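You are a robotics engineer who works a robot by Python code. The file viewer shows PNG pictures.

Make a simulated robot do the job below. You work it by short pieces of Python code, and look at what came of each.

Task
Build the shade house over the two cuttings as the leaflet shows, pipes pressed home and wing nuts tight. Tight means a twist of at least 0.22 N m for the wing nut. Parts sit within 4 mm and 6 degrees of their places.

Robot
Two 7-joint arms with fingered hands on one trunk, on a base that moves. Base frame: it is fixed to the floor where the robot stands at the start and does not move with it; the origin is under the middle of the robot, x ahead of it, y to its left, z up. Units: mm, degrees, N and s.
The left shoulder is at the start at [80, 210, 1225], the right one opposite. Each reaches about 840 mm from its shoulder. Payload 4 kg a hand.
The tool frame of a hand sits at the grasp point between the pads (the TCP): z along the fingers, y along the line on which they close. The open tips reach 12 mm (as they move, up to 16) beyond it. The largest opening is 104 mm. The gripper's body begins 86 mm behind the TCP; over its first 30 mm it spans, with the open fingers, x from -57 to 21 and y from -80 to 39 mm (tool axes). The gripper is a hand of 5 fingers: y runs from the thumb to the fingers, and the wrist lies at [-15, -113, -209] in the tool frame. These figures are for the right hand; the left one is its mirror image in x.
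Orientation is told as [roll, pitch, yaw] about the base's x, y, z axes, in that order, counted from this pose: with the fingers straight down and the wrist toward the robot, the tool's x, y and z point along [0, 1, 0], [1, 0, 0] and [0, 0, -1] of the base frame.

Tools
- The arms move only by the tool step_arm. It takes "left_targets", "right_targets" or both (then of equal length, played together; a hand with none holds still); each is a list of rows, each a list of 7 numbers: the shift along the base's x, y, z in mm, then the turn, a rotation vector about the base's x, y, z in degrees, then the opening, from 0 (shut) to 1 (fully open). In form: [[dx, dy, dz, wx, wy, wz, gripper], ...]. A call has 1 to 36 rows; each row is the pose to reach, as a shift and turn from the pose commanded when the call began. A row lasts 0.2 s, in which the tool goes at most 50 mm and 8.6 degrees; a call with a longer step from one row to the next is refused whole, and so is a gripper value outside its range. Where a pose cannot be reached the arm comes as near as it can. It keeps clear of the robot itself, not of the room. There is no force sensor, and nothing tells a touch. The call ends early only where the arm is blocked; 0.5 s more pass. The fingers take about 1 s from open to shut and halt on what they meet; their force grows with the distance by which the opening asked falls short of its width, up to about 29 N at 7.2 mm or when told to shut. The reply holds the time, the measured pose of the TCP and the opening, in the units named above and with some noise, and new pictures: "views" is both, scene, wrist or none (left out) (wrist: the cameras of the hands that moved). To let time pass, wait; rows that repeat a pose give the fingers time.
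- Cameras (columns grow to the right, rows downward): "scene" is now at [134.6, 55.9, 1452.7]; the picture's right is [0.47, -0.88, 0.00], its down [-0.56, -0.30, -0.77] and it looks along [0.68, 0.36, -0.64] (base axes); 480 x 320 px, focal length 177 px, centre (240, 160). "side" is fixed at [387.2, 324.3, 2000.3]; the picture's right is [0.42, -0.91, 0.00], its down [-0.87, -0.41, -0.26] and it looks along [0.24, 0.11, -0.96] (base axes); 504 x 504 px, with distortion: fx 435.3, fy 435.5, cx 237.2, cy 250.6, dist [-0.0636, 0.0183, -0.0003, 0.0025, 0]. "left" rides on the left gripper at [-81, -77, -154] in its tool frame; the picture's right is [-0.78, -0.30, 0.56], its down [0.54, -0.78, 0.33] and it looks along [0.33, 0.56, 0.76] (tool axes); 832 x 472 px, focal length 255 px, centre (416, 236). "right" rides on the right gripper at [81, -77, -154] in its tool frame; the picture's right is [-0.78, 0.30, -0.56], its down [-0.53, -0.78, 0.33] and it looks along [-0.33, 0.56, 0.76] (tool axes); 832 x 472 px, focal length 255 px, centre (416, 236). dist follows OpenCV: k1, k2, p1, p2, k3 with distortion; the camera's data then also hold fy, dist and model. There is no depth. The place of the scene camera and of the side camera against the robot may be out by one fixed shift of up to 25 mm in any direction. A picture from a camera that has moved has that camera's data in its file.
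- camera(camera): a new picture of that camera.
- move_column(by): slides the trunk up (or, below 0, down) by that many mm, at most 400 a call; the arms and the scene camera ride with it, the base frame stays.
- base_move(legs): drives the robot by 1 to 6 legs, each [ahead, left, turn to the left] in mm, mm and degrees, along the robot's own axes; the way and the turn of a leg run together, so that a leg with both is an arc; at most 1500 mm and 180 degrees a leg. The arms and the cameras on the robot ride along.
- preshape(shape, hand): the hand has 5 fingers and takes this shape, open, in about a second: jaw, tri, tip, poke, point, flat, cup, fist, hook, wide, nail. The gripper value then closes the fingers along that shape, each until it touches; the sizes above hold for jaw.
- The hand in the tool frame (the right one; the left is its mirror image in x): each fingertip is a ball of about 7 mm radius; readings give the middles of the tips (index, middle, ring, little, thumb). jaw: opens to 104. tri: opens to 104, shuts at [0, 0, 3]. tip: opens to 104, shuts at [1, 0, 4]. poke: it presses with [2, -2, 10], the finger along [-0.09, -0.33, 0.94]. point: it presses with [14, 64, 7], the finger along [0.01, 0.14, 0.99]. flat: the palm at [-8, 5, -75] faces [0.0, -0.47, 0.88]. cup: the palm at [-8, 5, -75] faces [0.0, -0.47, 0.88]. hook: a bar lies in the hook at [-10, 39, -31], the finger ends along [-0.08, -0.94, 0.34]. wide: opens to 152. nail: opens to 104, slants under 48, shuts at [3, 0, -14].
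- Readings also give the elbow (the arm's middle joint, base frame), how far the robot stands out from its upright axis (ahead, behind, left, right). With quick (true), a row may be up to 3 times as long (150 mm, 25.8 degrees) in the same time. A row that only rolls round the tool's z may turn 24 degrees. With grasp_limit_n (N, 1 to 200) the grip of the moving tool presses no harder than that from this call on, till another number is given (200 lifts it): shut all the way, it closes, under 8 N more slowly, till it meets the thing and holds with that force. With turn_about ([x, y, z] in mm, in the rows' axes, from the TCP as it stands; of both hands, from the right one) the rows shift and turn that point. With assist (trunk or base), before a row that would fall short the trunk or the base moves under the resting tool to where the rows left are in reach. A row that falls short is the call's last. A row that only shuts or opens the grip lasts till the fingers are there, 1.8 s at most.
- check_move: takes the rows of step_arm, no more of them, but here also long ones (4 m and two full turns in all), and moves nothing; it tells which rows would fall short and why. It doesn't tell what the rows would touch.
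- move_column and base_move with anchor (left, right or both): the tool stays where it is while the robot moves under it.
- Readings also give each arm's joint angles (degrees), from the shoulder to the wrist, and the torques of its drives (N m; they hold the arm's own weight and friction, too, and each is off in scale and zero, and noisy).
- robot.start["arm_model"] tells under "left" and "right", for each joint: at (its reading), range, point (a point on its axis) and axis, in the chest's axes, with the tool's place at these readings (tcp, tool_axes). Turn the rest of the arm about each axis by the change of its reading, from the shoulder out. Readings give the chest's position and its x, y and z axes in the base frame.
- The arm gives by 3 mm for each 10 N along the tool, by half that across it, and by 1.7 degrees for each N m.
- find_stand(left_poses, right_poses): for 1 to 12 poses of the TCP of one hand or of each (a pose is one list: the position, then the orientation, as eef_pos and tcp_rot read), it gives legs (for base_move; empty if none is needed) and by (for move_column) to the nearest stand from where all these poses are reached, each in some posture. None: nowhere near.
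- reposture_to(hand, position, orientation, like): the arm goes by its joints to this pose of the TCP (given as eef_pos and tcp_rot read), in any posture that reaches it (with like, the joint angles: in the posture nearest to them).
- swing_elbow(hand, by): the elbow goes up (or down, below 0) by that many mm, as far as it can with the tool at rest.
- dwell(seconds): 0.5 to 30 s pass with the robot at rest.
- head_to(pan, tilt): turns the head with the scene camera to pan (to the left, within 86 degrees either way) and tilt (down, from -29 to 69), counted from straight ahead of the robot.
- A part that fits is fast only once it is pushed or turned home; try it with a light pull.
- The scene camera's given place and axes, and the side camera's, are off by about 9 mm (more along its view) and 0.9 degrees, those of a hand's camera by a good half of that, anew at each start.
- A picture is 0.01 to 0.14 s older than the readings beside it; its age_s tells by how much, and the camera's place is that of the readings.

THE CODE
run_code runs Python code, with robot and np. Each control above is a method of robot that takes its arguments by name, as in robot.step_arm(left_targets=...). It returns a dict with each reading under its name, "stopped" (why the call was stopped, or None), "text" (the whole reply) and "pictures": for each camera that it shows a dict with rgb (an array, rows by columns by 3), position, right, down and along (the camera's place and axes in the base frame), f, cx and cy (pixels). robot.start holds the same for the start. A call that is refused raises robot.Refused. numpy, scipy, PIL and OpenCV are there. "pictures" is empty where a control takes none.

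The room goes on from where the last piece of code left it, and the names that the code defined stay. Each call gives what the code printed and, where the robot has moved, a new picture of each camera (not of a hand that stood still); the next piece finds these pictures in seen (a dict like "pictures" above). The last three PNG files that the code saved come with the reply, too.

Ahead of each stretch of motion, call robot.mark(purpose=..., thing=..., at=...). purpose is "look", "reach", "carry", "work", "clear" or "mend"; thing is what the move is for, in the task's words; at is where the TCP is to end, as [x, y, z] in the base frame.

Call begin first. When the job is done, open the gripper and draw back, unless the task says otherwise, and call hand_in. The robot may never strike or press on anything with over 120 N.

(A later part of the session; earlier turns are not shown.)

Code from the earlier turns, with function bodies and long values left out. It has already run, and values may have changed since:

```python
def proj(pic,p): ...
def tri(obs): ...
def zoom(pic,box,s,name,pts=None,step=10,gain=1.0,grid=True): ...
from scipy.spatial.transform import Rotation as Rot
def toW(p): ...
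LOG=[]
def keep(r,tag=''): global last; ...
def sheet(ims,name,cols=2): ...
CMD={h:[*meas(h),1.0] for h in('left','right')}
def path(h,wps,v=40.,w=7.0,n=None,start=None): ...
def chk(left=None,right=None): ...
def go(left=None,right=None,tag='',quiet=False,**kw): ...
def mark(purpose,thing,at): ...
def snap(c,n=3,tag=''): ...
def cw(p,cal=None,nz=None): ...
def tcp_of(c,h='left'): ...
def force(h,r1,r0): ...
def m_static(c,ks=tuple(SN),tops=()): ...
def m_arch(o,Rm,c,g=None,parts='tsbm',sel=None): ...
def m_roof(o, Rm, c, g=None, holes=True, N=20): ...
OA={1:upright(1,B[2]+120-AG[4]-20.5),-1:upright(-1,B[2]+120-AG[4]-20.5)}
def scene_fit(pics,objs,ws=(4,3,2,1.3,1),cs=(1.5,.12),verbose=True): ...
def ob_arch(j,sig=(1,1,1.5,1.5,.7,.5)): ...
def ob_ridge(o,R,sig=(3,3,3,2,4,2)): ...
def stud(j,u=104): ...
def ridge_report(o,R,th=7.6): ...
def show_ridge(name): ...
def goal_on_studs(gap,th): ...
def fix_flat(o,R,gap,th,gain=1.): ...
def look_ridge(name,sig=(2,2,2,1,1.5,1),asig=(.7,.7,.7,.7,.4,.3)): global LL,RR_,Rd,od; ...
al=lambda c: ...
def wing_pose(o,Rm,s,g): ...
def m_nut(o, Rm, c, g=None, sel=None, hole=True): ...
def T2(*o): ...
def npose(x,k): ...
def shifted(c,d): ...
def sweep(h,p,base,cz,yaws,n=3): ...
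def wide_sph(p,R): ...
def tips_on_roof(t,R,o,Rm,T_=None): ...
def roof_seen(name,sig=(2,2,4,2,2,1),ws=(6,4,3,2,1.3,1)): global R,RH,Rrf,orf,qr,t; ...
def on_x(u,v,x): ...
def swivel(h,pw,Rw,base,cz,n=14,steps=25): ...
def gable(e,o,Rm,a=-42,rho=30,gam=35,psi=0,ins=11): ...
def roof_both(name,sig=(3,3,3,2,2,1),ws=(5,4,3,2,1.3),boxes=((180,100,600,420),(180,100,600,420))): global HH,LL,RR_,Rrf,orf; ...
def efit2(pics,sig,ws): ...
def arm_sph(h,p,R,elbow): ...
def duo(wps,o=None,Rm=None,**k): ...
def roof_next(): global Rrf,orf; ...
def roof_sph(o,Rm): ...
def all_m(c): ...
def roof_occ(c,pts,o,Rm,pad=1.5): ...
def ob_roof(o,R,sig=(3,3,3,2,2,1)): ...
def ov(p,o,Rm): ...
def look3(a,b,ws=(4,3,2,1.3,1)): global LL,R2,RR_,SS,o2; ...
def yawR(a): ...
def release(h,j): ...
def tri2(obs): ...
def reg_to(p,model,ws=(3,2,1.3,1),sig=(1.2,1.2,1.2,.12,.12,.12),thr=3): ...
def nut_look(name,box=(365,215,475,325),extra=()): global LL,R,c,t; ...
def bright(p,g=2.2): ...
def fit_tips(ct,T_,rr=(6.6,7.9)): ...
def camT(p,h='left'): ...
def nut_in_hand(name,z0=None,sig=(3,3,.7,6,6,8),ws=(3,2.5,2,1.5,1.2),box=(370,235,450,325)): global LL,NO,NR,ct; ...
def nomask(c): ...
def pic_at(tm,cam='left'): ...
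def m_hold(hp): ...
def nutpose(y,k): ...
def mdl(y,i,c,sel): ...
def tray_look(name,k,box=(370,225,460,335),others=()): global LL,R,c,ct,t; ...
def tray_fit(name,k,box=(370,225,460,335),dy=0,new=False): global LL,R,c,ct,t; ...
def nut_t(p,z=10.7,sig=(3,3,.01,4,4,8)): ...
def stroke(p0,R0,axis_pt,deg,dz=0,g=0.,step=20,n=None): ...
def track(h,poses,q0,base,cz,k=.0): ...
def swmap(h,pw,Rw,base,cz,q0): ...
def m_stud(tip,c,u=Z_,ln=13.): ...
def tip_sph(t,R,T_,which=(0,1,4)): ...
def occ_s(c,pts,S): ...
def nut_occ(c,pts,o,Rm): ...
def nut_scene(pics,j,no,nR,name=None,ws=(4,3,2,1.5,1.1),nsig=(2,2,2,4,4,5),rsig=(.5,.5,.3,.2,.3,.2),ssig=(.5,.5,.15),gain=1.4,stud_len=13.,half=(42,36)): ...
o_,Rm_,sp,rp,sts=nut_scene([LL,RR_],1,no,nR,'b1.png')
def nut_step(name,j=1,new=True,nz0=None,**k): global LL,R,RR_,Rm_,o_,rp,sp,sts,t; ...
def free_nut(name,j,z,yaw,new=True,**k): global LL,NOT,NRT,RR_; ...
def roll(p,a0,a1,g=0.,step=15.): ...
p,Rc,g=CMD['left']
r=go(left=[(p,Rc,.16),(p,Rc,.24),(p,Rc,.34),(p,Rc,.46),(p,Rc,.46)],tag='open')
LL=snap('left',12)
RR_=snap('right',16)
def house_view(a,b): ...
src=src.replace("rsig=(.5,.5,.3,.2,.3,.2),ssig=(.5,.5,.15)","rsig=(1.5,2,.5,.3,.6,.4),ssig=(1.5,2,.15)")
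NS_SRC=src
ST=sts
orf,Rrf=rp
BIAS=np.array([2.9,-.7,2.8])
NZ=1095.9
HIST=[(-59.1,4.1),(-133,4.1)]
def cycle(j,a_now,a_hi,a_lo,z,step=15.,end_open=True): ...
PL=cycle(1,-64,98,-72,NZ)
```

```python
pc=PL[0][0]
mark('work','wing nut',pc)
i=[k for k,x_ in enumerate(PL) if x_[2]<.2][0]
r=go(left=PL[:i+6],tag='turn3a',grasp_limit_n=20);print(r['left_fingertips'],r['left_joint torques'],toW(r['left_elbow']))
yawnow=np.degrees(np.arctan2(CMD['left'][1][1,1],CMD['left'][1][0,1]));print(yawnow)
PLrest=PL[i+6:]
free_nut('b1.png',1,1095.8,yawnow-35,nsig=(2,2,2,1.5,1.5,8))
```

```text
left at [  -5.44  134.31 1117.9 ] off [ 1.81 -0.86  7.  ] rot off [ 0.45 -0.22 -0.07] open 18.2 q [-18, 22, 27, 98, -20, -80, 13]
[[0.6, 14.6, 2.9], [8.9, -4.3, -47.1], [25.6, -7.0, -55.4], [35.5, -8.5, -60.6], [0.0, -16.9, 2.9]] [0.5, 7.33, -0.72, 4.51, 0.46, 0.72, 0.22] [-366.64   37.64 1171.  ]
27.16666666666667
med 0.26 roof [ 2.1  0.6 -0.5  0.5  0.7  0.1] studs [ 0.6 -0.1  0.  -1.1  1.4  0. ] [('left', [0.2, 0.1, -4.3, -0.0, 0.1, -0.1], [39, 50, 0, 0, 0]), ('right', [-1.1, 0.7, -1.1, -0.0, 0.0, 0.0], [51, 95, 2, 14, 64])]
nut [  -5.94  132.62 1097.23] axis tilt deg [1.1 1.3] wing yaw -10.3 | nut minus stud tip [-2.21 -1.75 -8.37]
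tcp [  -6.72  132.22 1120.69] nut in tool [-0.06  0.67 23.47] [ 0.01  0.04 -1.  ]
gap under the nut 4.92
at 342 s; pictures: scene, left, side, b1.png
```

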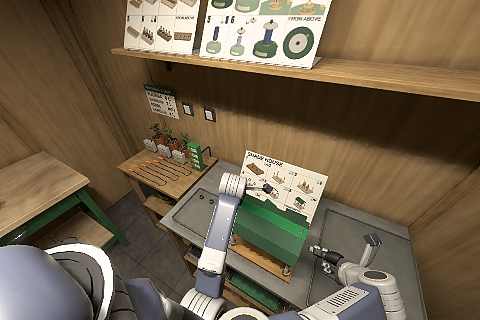

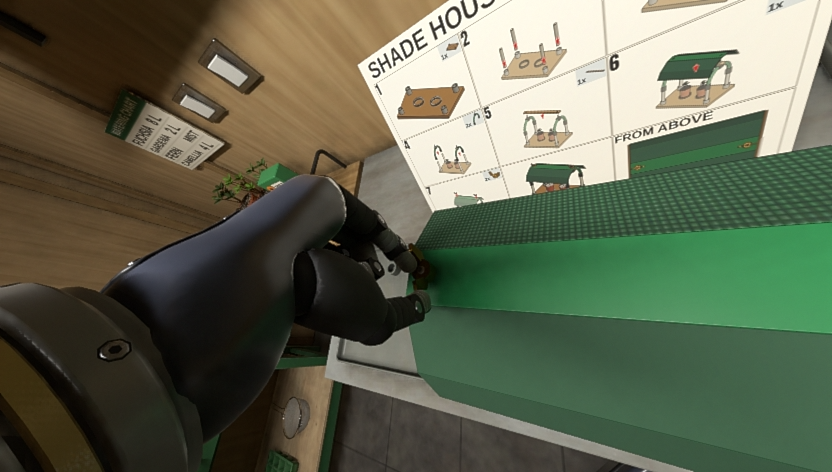

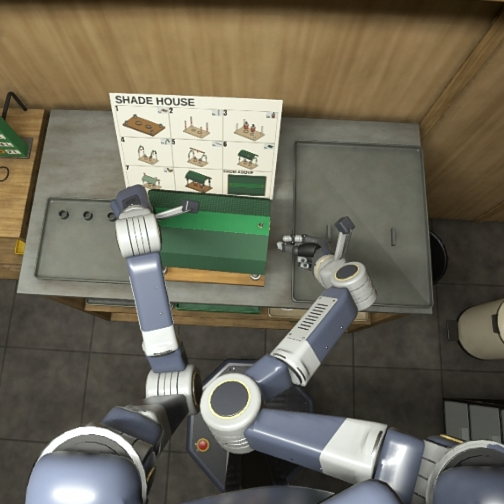

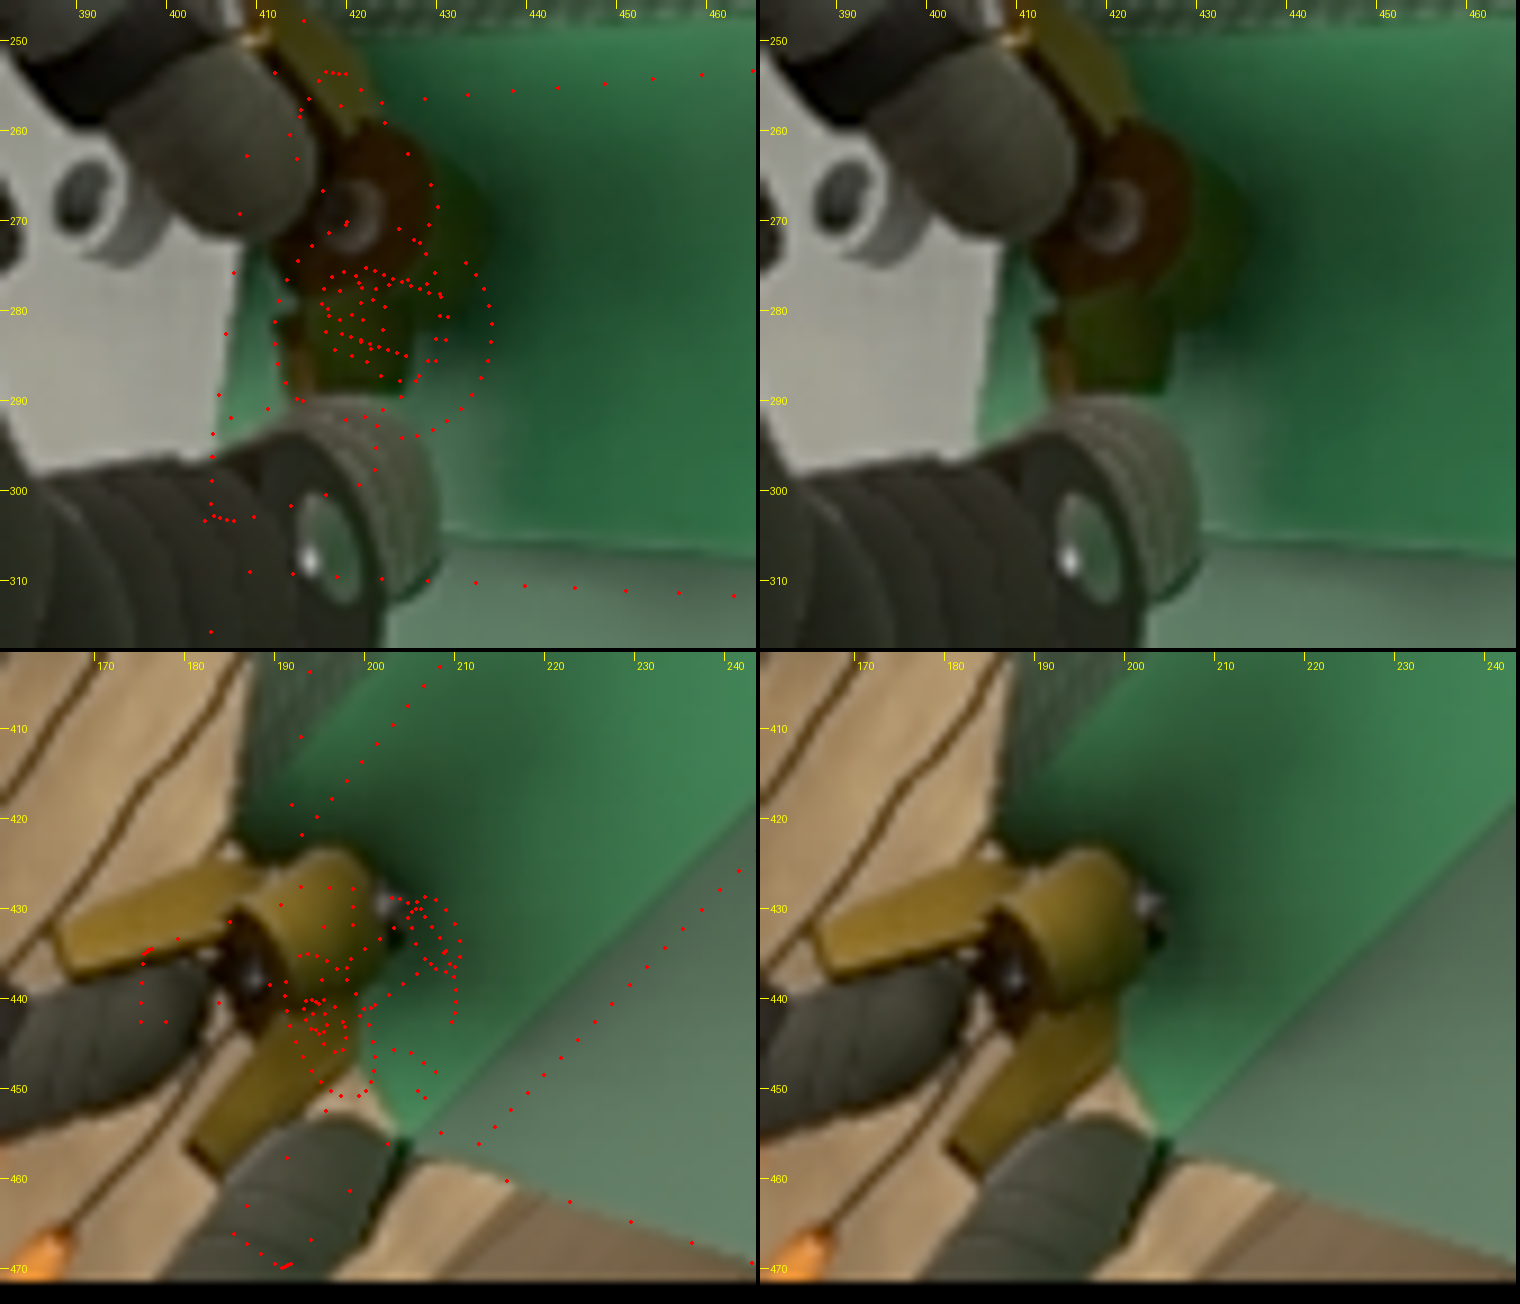

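```python
print(last['text'])
cl=cw(LL,nz=np.zeros(6));cr=cw(RR_,nz=np.array([-.8,-.8,-1.7,.1,-.1,-.1]))
print('stud tip',tri([(cl,419.2,269.2),(cr,187.3,438.3)]))
t,R=tcp_of(cl);print('tcp',t)
SS=snap('side',6)
LL['nz']=np.zeros(6);RR_['nz']=np.array([-.8,-.8,-1.7,.1,-.1,-.1])
ims=[]
for p,bx,s_ in((LL,(380,130,832,472),1.9),(RR_,(170,170,480,472),2.4)):
    c=cw(p);P_=np.concatenate([m_static(c)[0],m_arch(*OA[1],c)[0],m_arch(*OA[-1],c)[0]]);P_=P_[~roof_occ(c,P_,orf,Rrf,0)]
    P_=np.r_[P_,m_roof(orf,Rrf,c)[0],m_stud(ST[-1],c)[0],m_stud(ST[1],c)[0]]
    ims.append(zoom(c,bx,s_,None,pts=proj(c,P_),gain=1.4,step=20))
sheet(ims,'a1.png')
SC=snap('scene',12);c=cw(SC);zoom(c,(205,215,305,300),12,'a2.png',gain=1.6)
```

```text
time: 342.0
left_eef_pos: [593.5, 640.7, 1117.9]
left_tcp_rot: [0.3, -0.4, 49.4]
left_opening: 18.2
left_shape: tip
left_fingertips: [[0.6, 14.6, 2.9], [8.9, -4.3, -47.1], [25.6, -7.0, -55.4], [35.5, -8.5, -60.6], [0.0, -16.9, 2.9]]
left_joint angles: [-18.5, 21.8, 27.0, 97.7, -19.8, -80.5, 12.7]
left_joint torques: [0.5, 7.33, -0.72, 4.51, 0.46, 0.72, 0.22]
left_elbow: [296.0, 414.2, 1171.0]
right_eef_pos: [672.2, 344.6, 1085.7]
right_tcp_rot: [47.2, 43.7, -29.2]
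right_opening: 10.8
right_shape: tri
right_fingertips: [[9.0, 12.6, 4.4], [-9.0, 12.9, 4.5], [-25.8, -6.8, -55.0], [-36.0, -7.4, -61.9], [-0.5, -13.3, 3.4]]
right_joint angles: [-72.0, 63.9, 115.0, 101.4, -20.3, -65.9, 30.6]
right_joint torques: [-0.51, 10.69, -4.42, 3.24, 0.76, 0.15, -0.22]
right_elbow: [326.0, 294.3, 1336.6]
left joints allow a turn about the tool's z of: [200.0, -160.0]
trunk travel left (down, up): [-833.0, 7.0]
robot x, y, heading: [211.5, 186.6, 23.5]
stands out: [573.0, 270.0, 332.0, 293.0]
chest position: [214.6, 188.2, 1458.1]
chest axes: [[0.9178, 0.3971, -0.0006], [-0.3971, 0.9178, -0.0008], [0.0003, 0.001, 1.0]]
head pan, tilt: [27.8, 39.4]
stud tip (array([   4.28,  134.34, 1108.48]), [0.7, 0.7])
tcp [  -5.14  135.02 1117.83]
at 342 s; pictures: a1.png, a2.png
```

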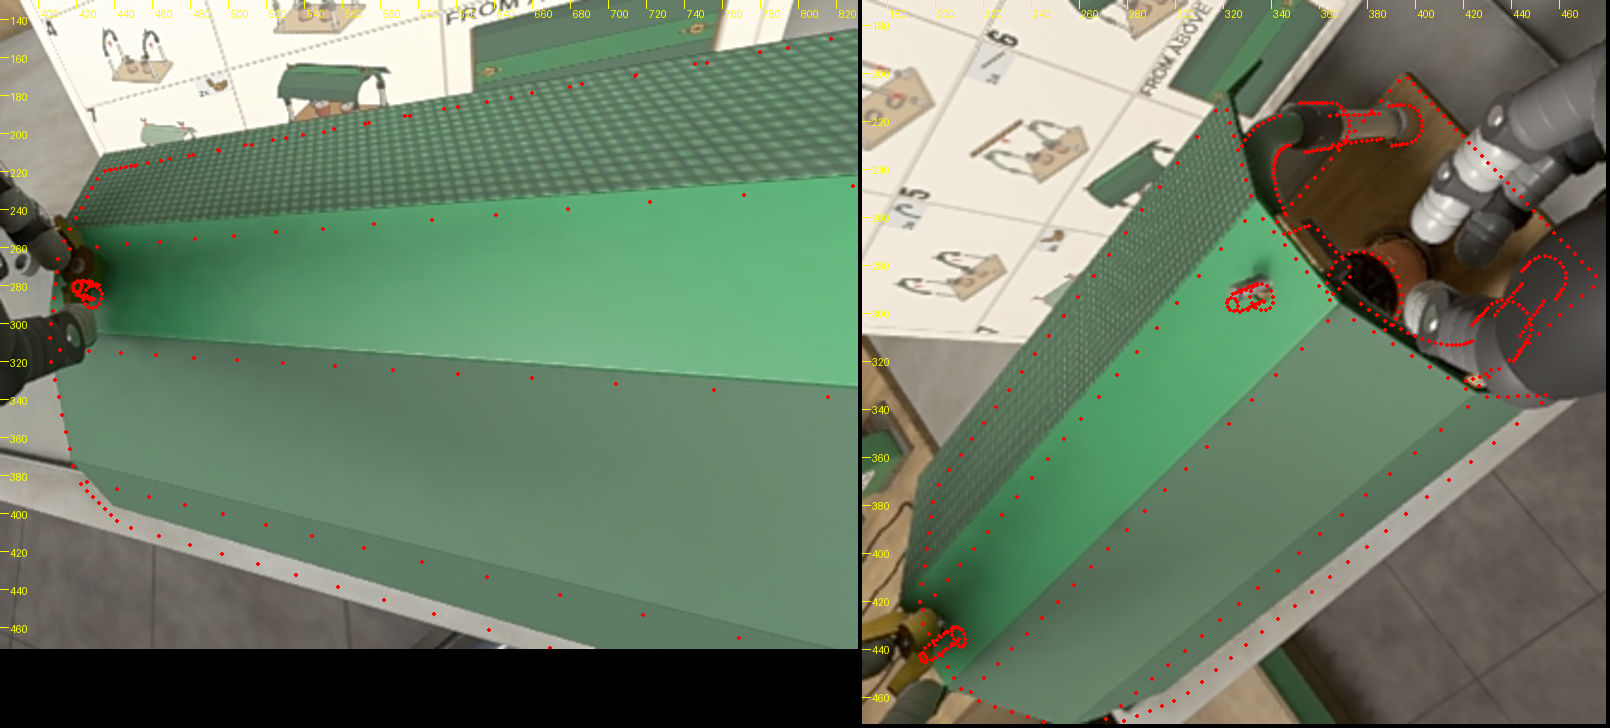

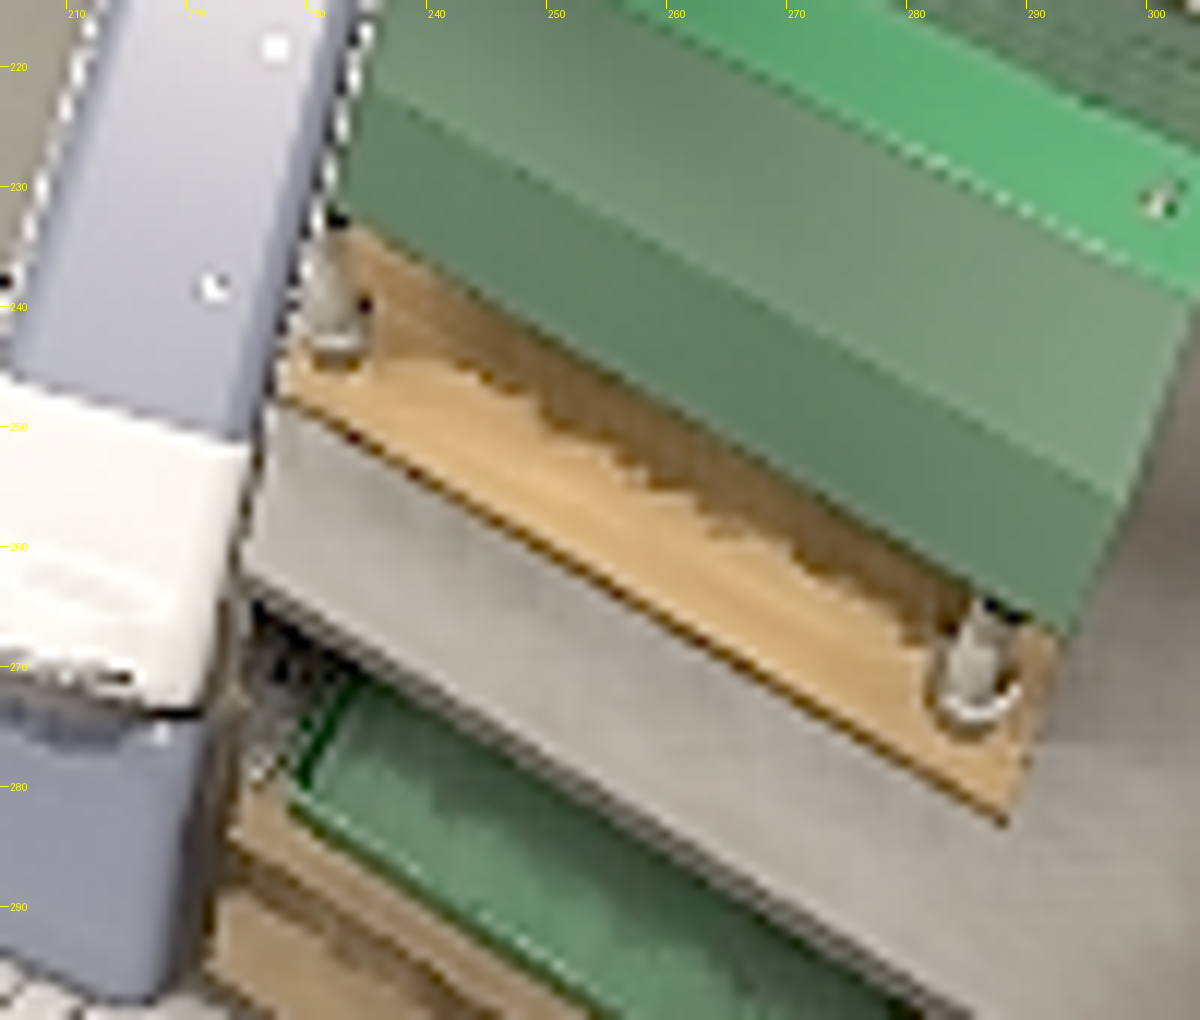

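```python
seenT=set()
for p in LOG:
    rd=p.get('rd')
    if rd and rd.get('time',0)>312 and rd['time'] not in seenT:
        seenT.add(rd['time']);print(rd['time'],p['tag'],rd['chest position'],np.array(rd['chest axes'])[2,:2],rd['right_eef_pos'][2],rd['left_eef_pos'][2],np.round(rd['left_joint angles']).astype(int).tolist(),rd['left_joint torques'])
print(force('left',last,pic_at(321.1)['rd'] if any(abs(x-321.1)<.05 for x in seenT) else [p for p in LOG if p.get('tag')=='turn1'][-1]['rd']))
print(robot.camera(camera='left').keys())
```

```text
312.6  [215.7, 189.4, 1455.4] [0. 0.] 1083.5 1039.8 [61, 35, -57, 76, -6, -91, 80] [0.79, 11.23, 2.12, 6.67, -0.98, -0.07, 0.16]
315.8 nut over stud [215.5, 190.2, 1457.9] [0. 0.] 1085.8 1124.7 [-22, 54, 36, 52, -67, -113, 105] [0.99, 13.31, -2.06, 5.75, -1.02, -0.35, 0.16]
316.9 nut 2mm [215.7, 188.3, 1458.8] [0. 0.] 1085.8 1117.8 [-25, 51, 38, 56, -68, -110, 106] [1.21, 13.74, -1.57, 5.54, -1.13, -0.11, 0.23]
317.6 nut 1mm [215.8, 188.3, 1458.8] [0. 0.] 1085.8 1117.4 [-25, 51, 38, 56, -68, -110, 106] [1.18, 12.99, -2.02, 5.54, -1.16, -0.23, 0.17]
318.5 nut on [215.7, 188.3, 1458.8] [0. 0.] 1085.8 1110.9 [-25, 51, 38, 55, -67, -109, 107] [1.2, 13.73, -1.57, 5.39, -1.04, -0.26, 0.19]
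321.3 turn1 [216.3, 188.6, 1457.6] [0. 0.] 1085.8 1110.2 [-19, 19, 31, 100, -12, -77, 7] [1.24, 7.88, -0.58, 7.88, 0.07, 0.68, 0.25]
324.0 turn1b [215.6, 188.7, 1457.6] [0. 0.] 1085.8 1107.6 [10, 40, 22, 68, 26, -108, -82] [1.43, 12.55, -0.22, 6.98, 1.38, -0.06, 0.2]
327.5 let go [215.4, 190.4, 1458.3] [0. 0.] 1085.9 1132.0 [-6, 26, 28, 96, 8, -88, -31] [0.93, 10.42, -0.92, 6.69, 0.67, 0.41, 0.19]
331.4 regrip [216.4, 189.0, 1458.4] [0. 0.] 1085.8 1106.5 [-26, 34, 29, 80, -52, -96, 65] [0.85, 10.95, -1.28, 6.28, -1.03, 0.17, 0.18]
335.0 turn2 [214.6, 189.0, 1458.2] [0. 0.] 1086.3 1105.9 [8, 39, 22, 70, 24, -106, -84] [1.25, 12.53, -0.58, 6.03, 0.93, 0.22, 0.12]
337.3 open [214.9, 188.8, 1458.2] [0. 0.] 1086.3 1106.7 [8, 39, 22, 70, 24, -106, -83] [1.06, 12.62, -0.22, 6.35, 1.15, -0.01, 0.21]
342.0 turn3a [214.6, 188.2, 1458.1] [0. 0.] 1085.7 1117.9 [-18, 22, 27, 98, -20, -80, 13] [0.5, 7.33, -0.72, 4.51, 0.46, 0.72, 0.22]
[ 5.7  -0.39 -8.76]
dict_keys(['stopped', 'text', 'taken', 'pictures'])
at 342 s; pictures: none, as the robot has not moved
```

```python
def bias(a): return np.array([np.interp(a,[-72,22,78,122],v) for v in([3.2,3.2,2.2,2.1],[-1.8,-.3,.1,-.3],[2.6,2.5,2.6,1.8])])
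p,Rc,g=CMD['left']
pc=np.r_[ST[1][:2],1095.9+8+3.3]-bias(62)
PL=[(p,Rc,.26),(p,Rc,.46)]+path('left',[(pc,yawR(64),.46)],start=[p,Rc,.46],w=8)
PL+=[(pc,yawR(64),.30)];print(len(PL))
mark('mend','wing nut',pc)
r=go(left=PL,tag='reset',grasp_limit_n=20);print(r['left_fingertips'],r['left_joint torques'],toW(r['left_elbow']))
RR_['nz']=np.array([-.5,-.3,-1.7,.1,-.1,-.1])
free_nut('b1.png',1,1095.8,12,nsig=(2,2,2,1.5,1.5,12),ws=(5,4,3,2,1.5,1.1))
print(rp[0],np.degrees(Rot.from_matrix(rp[1]).as_rotvec()),sts)
```

```text
10
left at [  -4.1   134.41 1106.9 ] off [ 2.74 -0.08  2.27] rot off [-0.18  0.31 -0.  ] open 31.3 q [-26, 29, 29, 86, -45, -90, 52]
[[-0.4, 20.5, 3.9], [8.9, -4.3, -47.1], [25.6, -7.0, -55.4], [36.6, -8.7, -62.2], [0.5, -21.6, 2.6]] [0.92, 9.84, -0.94, 6.74, -0.92, 0.28, 0.23] [-339.73    5.2  1187.7 ]
med 0.15 roof [ 0.7  0.2 -0.4  0.2 -0.4 -0.3] studs [ 0.   0.   0.  -0.5  0.4 -0. ] [('left', [-0.9, 0.3, 0.5, -0.2, -0.2, 0.1], [81, 86, 9, 0, 0]), ('right', [-0.8, 1.7, -0.9, 0.1, -0.2, -0.1], [44, 179, 5, 26, 63])]
nut [  -3.72  134.26 1095.96] axis tilt deg [-0.3 -1.1] wing yaw 16.1 | nut minus stud tip [ 0.61 -0.25 -9.67]
tcp [  -5.67  134.77 1107.  ] nut in tool [-2.06  0.43 11.03] [ 0.   -0.02 -1.  ]
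gap under the nut 4.20
[  -5.91   10.74 1091.67] [ 0.04 -0.03 -0.65] {1: array([  -4.33,  134.51, 1105.63]), -1: array([  -6.39, -115.27, 1105.99])}
at 346 s; pictures: scene, left, side, b1.png
```

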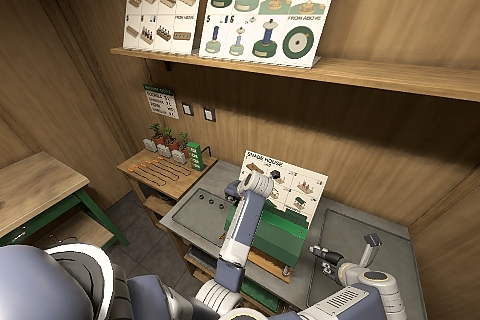

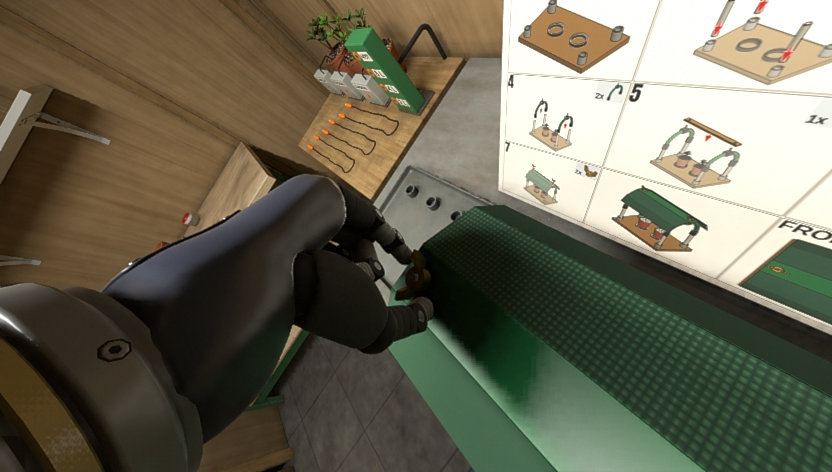

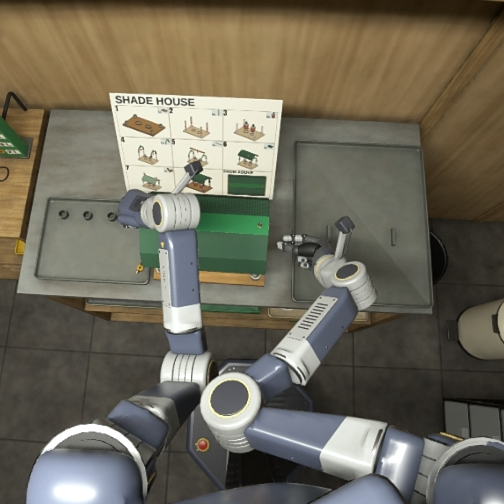

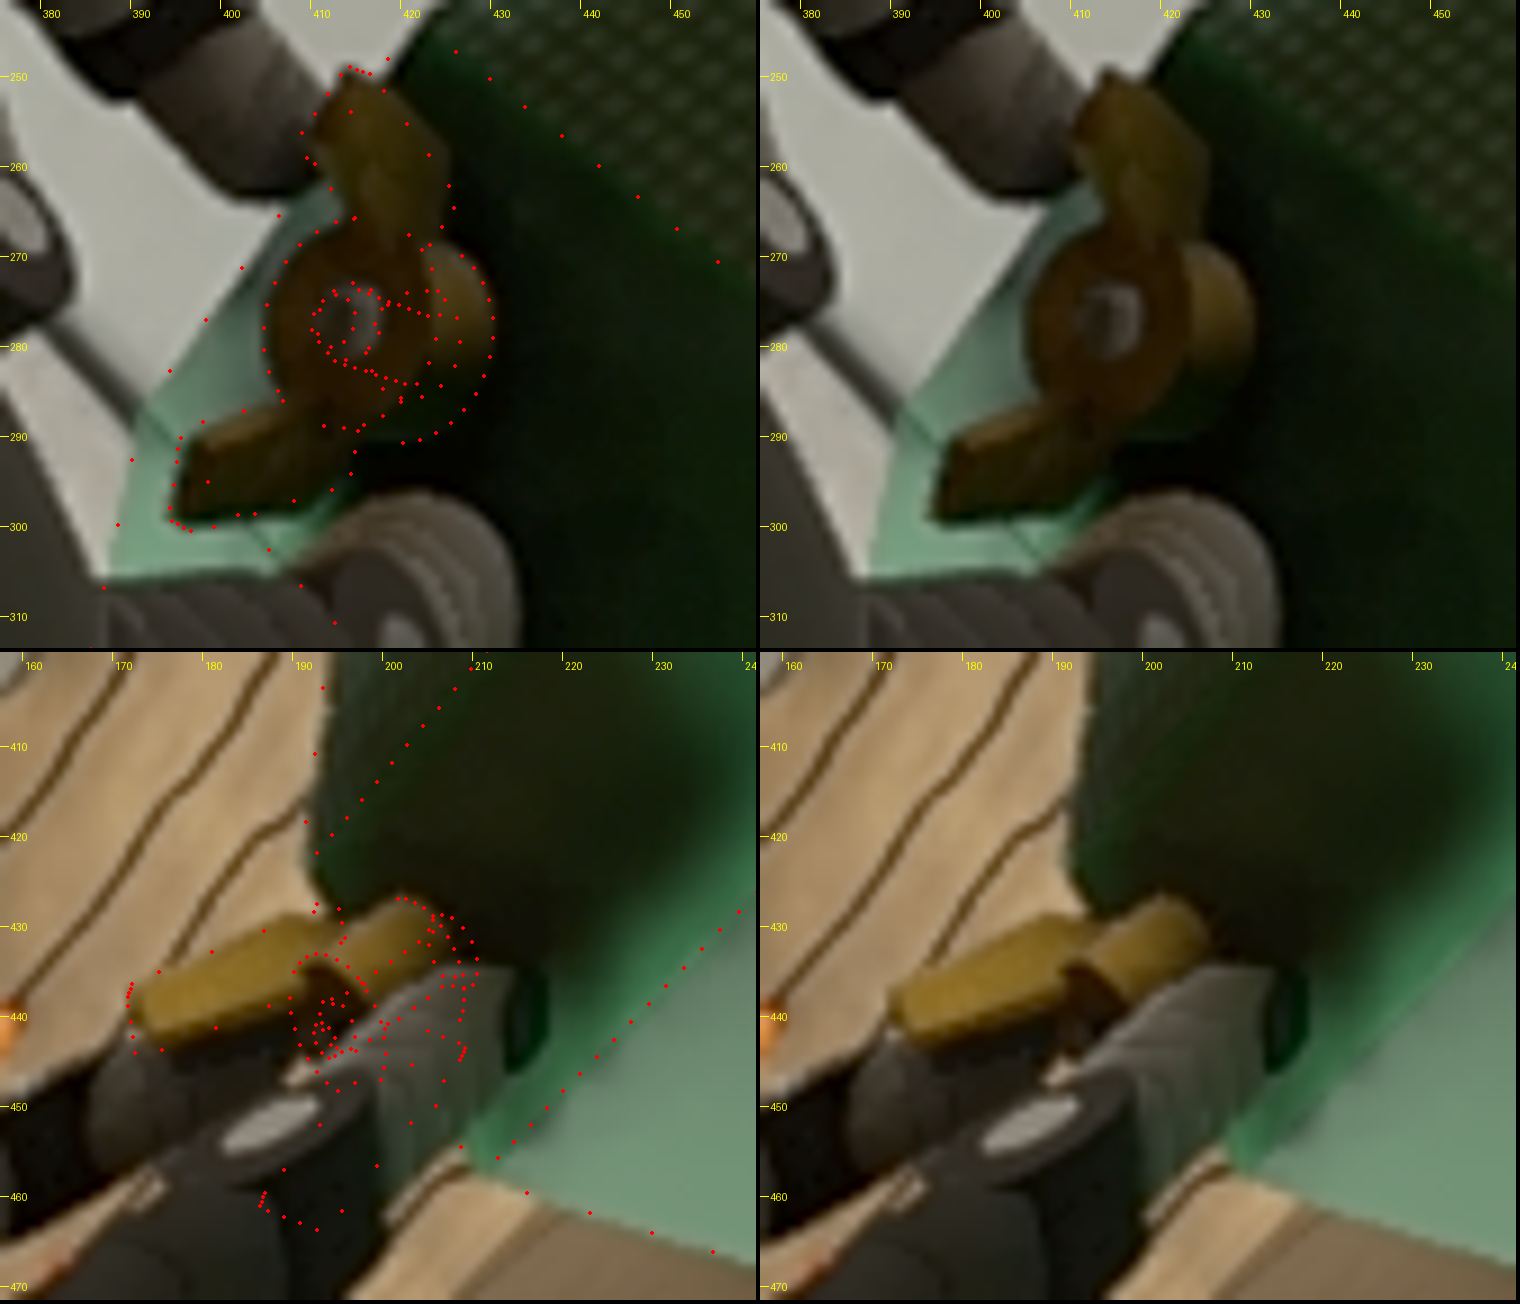

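```python
ST=sts;orf,Rrf=rp;HIST.append((16.1-180,4.2));CEN=np.array([-4.0,134.3])
def cage(a,z,b=None,dz=11.3): return np.r_[CEN,z+dz]-yawR(a)@[.5,-.3,0]-(bias(a) if b is None else b)
b0=np.array([1.2,.3,2.4])
PL=[(cage(64,1095.9,b0),yawR(64),.24),(cage(64,1095.9,b0),yawR(64),.18)]
for a in np.linspace(64,0,9)[1:]:
    w_=min(1,(64-a)/40);PL.append((cage(a,1095.9,(1-w_)*b0+w_*bias(a)),yawR(a),.18))
mark('work','wing nut',PL[-1][0])
r0=dict(last)
r=go(left=PL,tag='turn4');print(r['left_fingertips'],r['left_joint torques'],toW(r['left_elbow']))
free_nut('a1.png',1,1095.8,-34,nsig=(2,2,2,1.5,1.5,12),ws=(5,4,3,2,1.5,1.1))
```

```text
left at [  -3.01  134.72 1108.5 ] off [3.89 0.27 3.82] rot off [-0.1  0.4  0.2] open 18.0 q [-10, 22, 29, 96, 2, -81, -20]
[[0.2, 15.2, 3.1], [9.1, -4.2, -48.4], [25.0, -6.9, -56.8], [35.8, -7.7, -63.2], [-1.3, -15.6, 2.6]] [0.55, 9.29, -0.51, 7.31, 0.46, 0.5, 0.22] [-359.49   43.46 1171.9 ]
med 0.11 roof [ 0.2 -0.1  0.2 -0.   0.3  0.1] studs [ 0.  -0.5 -0.   0.4  0.4 -0. ] [('left', [-0.0, 0.4, -0.2, -0.1, -0.0, 0.1], [50, 123, 10, 0, 0]), ('right', [-1.4, 1.6, -1.0, 0.0, -0.1, -0.1], [61, 182, 6, 26, 63])]
nut [  -4.2   134.46 1095.78] axis tilt deg [ 1.7 -1. ] wing yaw -29.0 | nut minus stud tip [ 0.09  0.5  -9.84]
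tcp [  -3.03  135.18 1107.92] nut in tool [-0.68 -1.12 12.15] [-0.02  0.02 -1.  ]
gap under the nut 3.90
at 349 s; pictures: scene, left, side, a1.png
```

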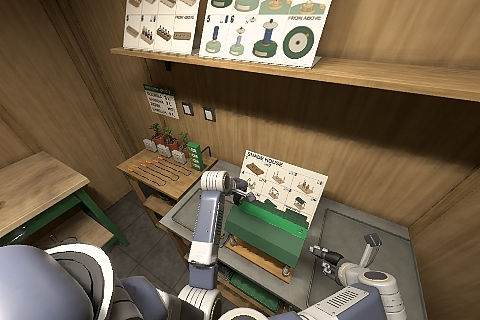

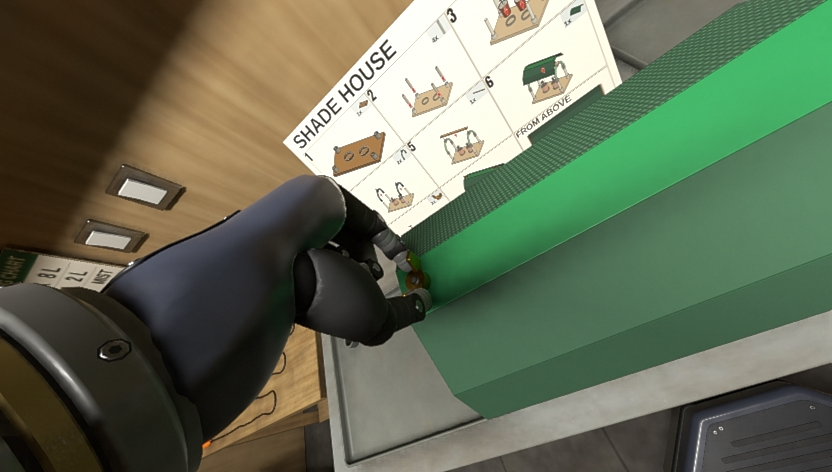

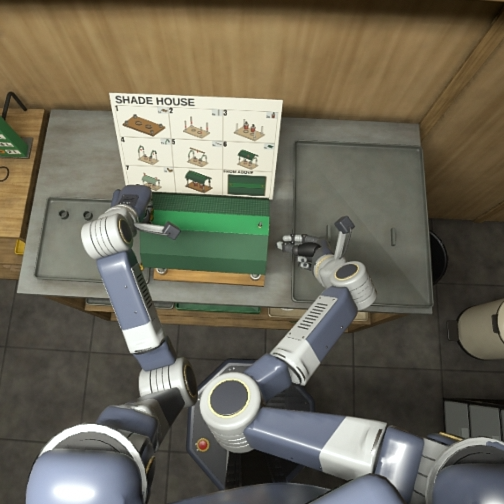

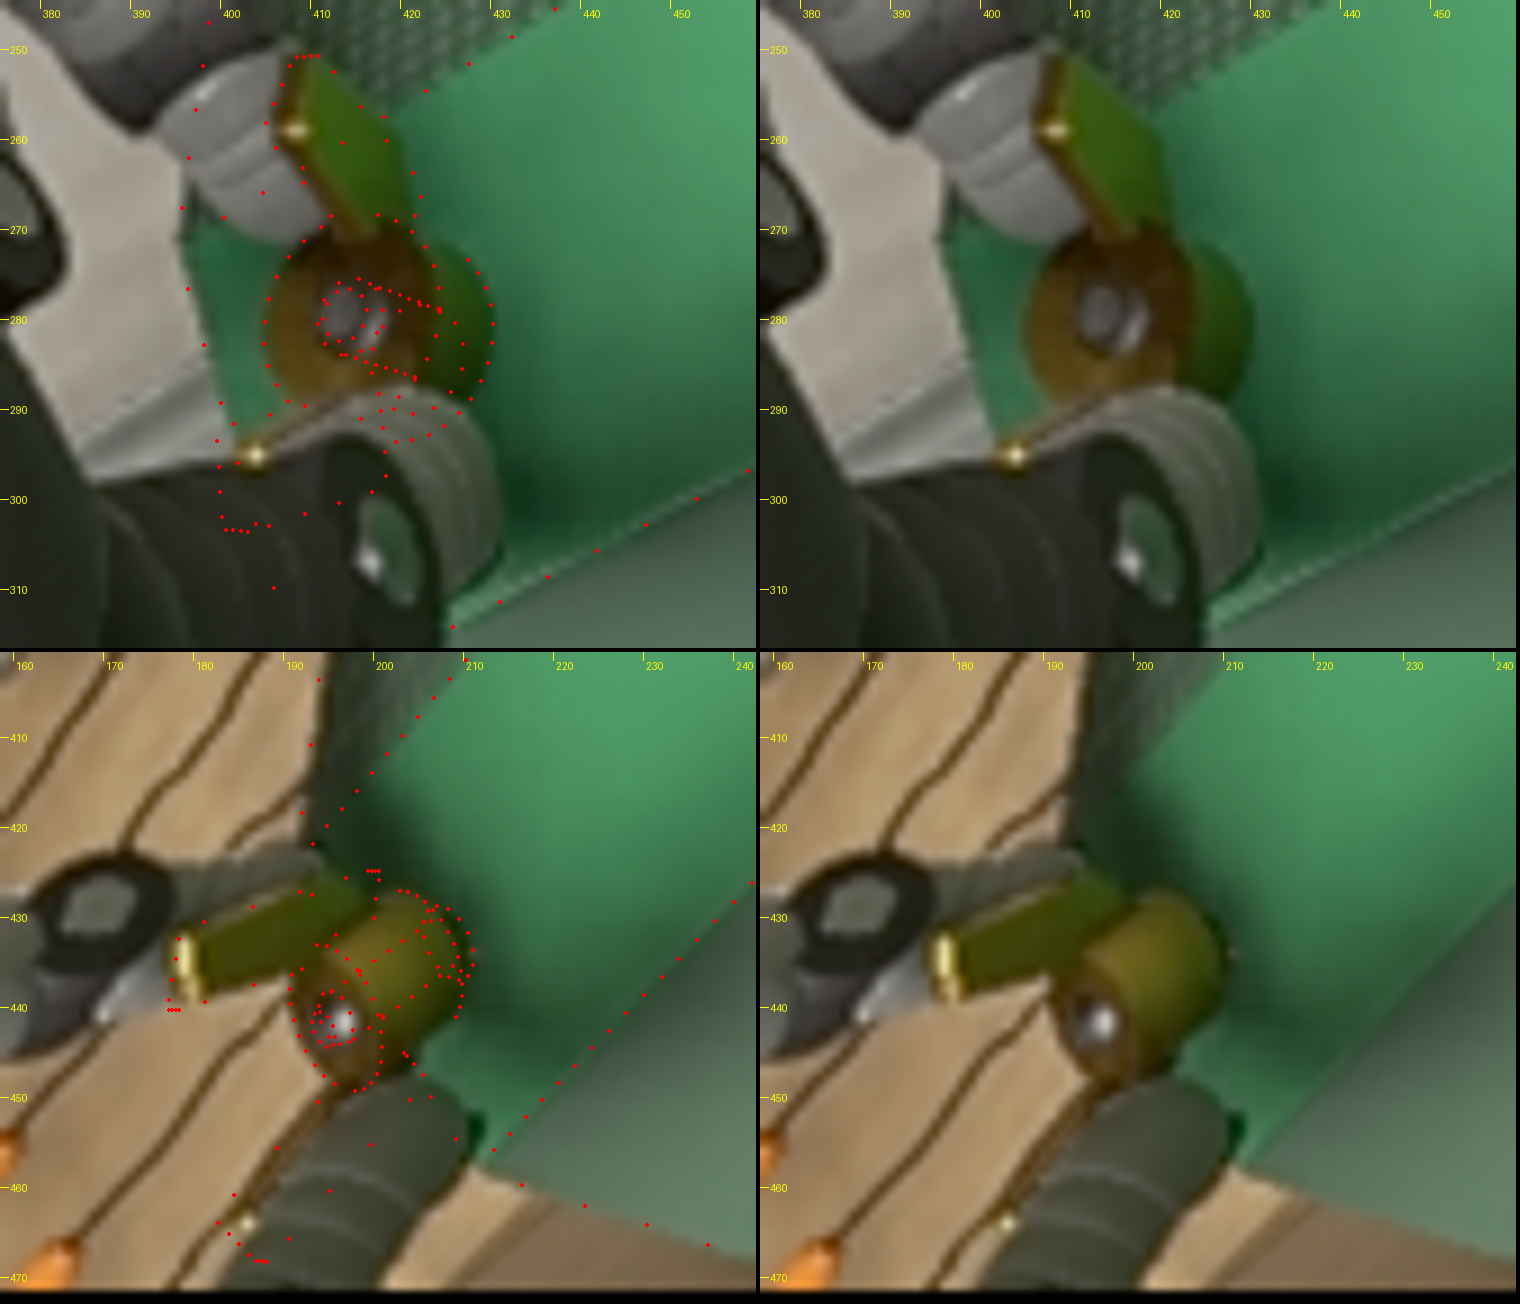

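```python
HIST.append((-29-180,3.9))
def bias(a): return np.array([np.interp(a,[-72,0,64,122],v) for v in([3.4,3.7,2.0,2.1],[-1.8,.2,.2,-.3],[3.,3.1,2.6,1.8])])
PL=[(cage(a,1095.6),yawR(a),.18) for a in np.linspace(0,-72,10)[1:]]
PL+=[PL[-1],(PL[-1][0],PL[-1][1],.46)]
chk(left=PL)
mark('work','wing nut',PL[-1][0])
r=go(left=PL,tag='turn4b');print(r['left_fingertips'],r['left_joint torques'],toW(r['left_elbow']))
free_nut('b1.png',1,1095.6,-102,nsig=(2,2,2,1.5,1.5,12),ws=(5,4,3,2,1.5,1.1))
```

```text
every row is in reach
left fingertips at the last pose, as now bent (base frame): [[604.0, 631.0, 1102.0], [598.0, 651.0, 1156.0], [609.0, 663.0, 1164.0], [616.0, 671.0, 1170.0], [583.0, 654.0, 1104.0]]
left at [  -4.33  135.69 1106.7 ] off [3.45 0.03 2.8 ] rot off [0.03 0.22 0.1 ] open 47.0 q [10, 42, 20, 66, 25, -109, -90]
[[0.6, 30.7, 3.7], [9.1, -3.5, -47.7], [25.2, -7.1, -55.0], [36.0, -7.9, -61.9], [-0.3, -30.8, 2.6]] [0.96, 13.0, -0.11, 6.14, 1.15, -0.13, 0.22] [-268.86  100.   1220.  ]
med 0.14 roof [-0.  -0.5  0.1 -0.2  0.3  0.2] studs [-0.3 -0.9  0.   0.5  0.2  0. ] [('left', [0.8, -0.9, 2.2, -0.0, -0.0, -0.0], [80, 181, 11, 26, 62]), ('right', [-1.6, 1.3, -0.6, -0.0, -0.0, -0.1], [77, 179, 2, 26, 64])]
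nut [  -4.52  133.59 1095.64] axis tilt deg [-0.8 -0.8] wing yaw -102.0 | nut minus stud tip [  0.06  -0.06 -10.02]
tcp [  -3.93  133.24 1105.62] nut in tool [-0.42 -0.51  9.98] [-0.02  0.01 -1.  ]
gap under the nut 4.15
at 352 s; pictures: scene, left, side, b1.png
```

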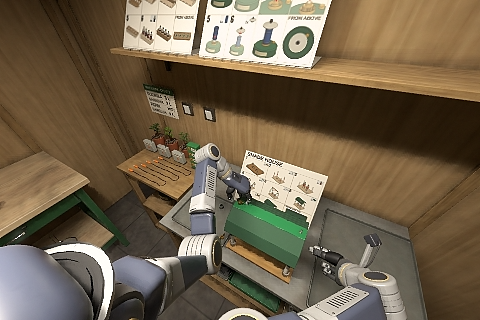

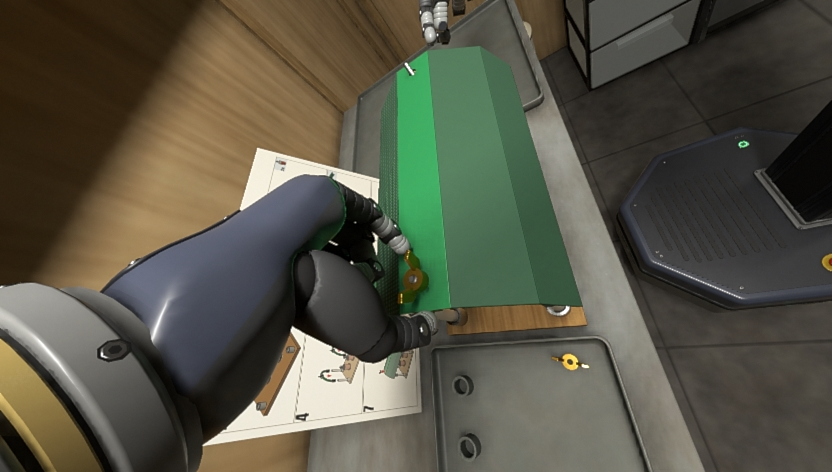

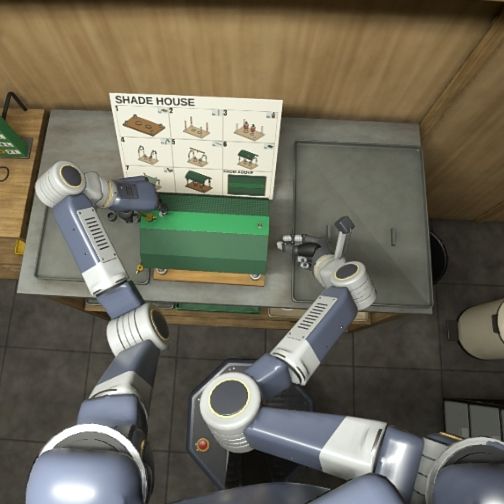

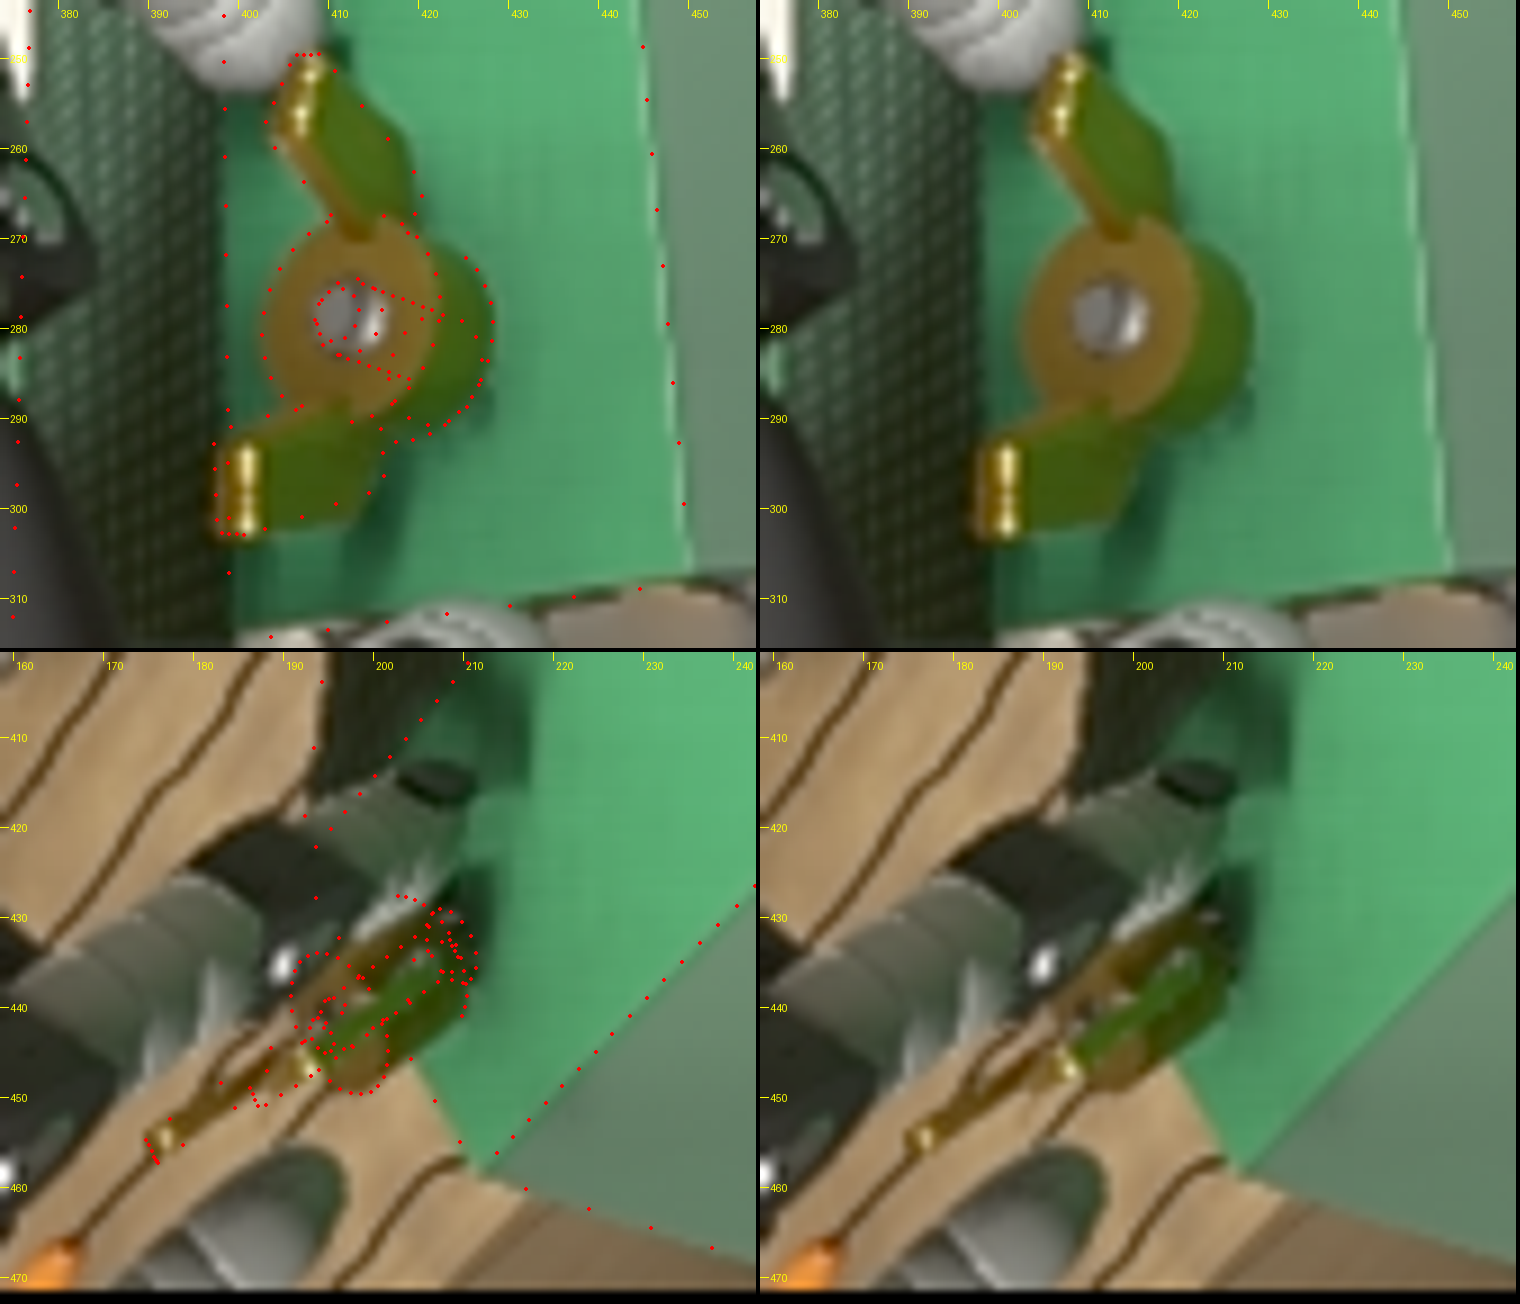

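```python
HIST.append((-102-180,4.15));RPICS=[RR_];LPICS=[LL];CEN=np.array([-4.3,134.0])
def back(a0,a1,z,g_end=.18):
    p=CMD['left'][0];ps=cage(a1,z)
    return roll(p,a0,a1-16,.46,step=21)+[((p+ps)/2,yawR(a1-8),.46),(ps,yawR(a1),.46),(ps,yawR(a1),g_end)]
def fwd(a1,a0,z,g=.18,step=8.45,dz=0,end_open=True):
    n=int(np.ceil((a1-a0)/step));P_=[(cage(a,z+dz*(k+1)/n),yawR(a),g) for k,a in enumerate(np.linspace(a1,a0,n+1)[1:])]
    return P_+([P_[-1],(P_[-1][0],P_[-1][1],.46)] if end_open else [])
PB=back(-72,117,1095.6);PF=fwd(117,-72,1095.6,dz=-.5);print(len(PB),len(PF))
rr=chk(left=(PB+PF)[:35])
if 'every row' in rr['text']:
    mark('work','wing nut',PF[-1][0])
    r=go(left=PB,tag='back',views='wrist');print(r['left_fingertips'],toW(r['left_elbow']))
    free_nut('a1.png',1,1095.6,-102,nsig=(2,2,2,1.5,1.5,12),ws=(5,4,3,2,1.5,1.1));print(t-CMD['left'][0])
    chk(left=PF)
```

```text
12 25
left hand would fall short: row 10, 11, 12, 13, 14 (row 10: joint 7 at its end (1 is at the shoulder); short by 3.0 mm and 70.0 degrees; another posture of the arm reaches the last pose; with assist the robot looks for a place from which the rows are in reach)
left fingertips at the last pose, as now bent (base frame): [[614.0, 618.0, 1102.0], [597.0, 650.0, 1153.0], [608.0, 663.0, 1161.0], [616.0, 671.0, 1168.0], [574.0, 665.0, 1103.0]]
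at 352 s; pictures: scene, side
```

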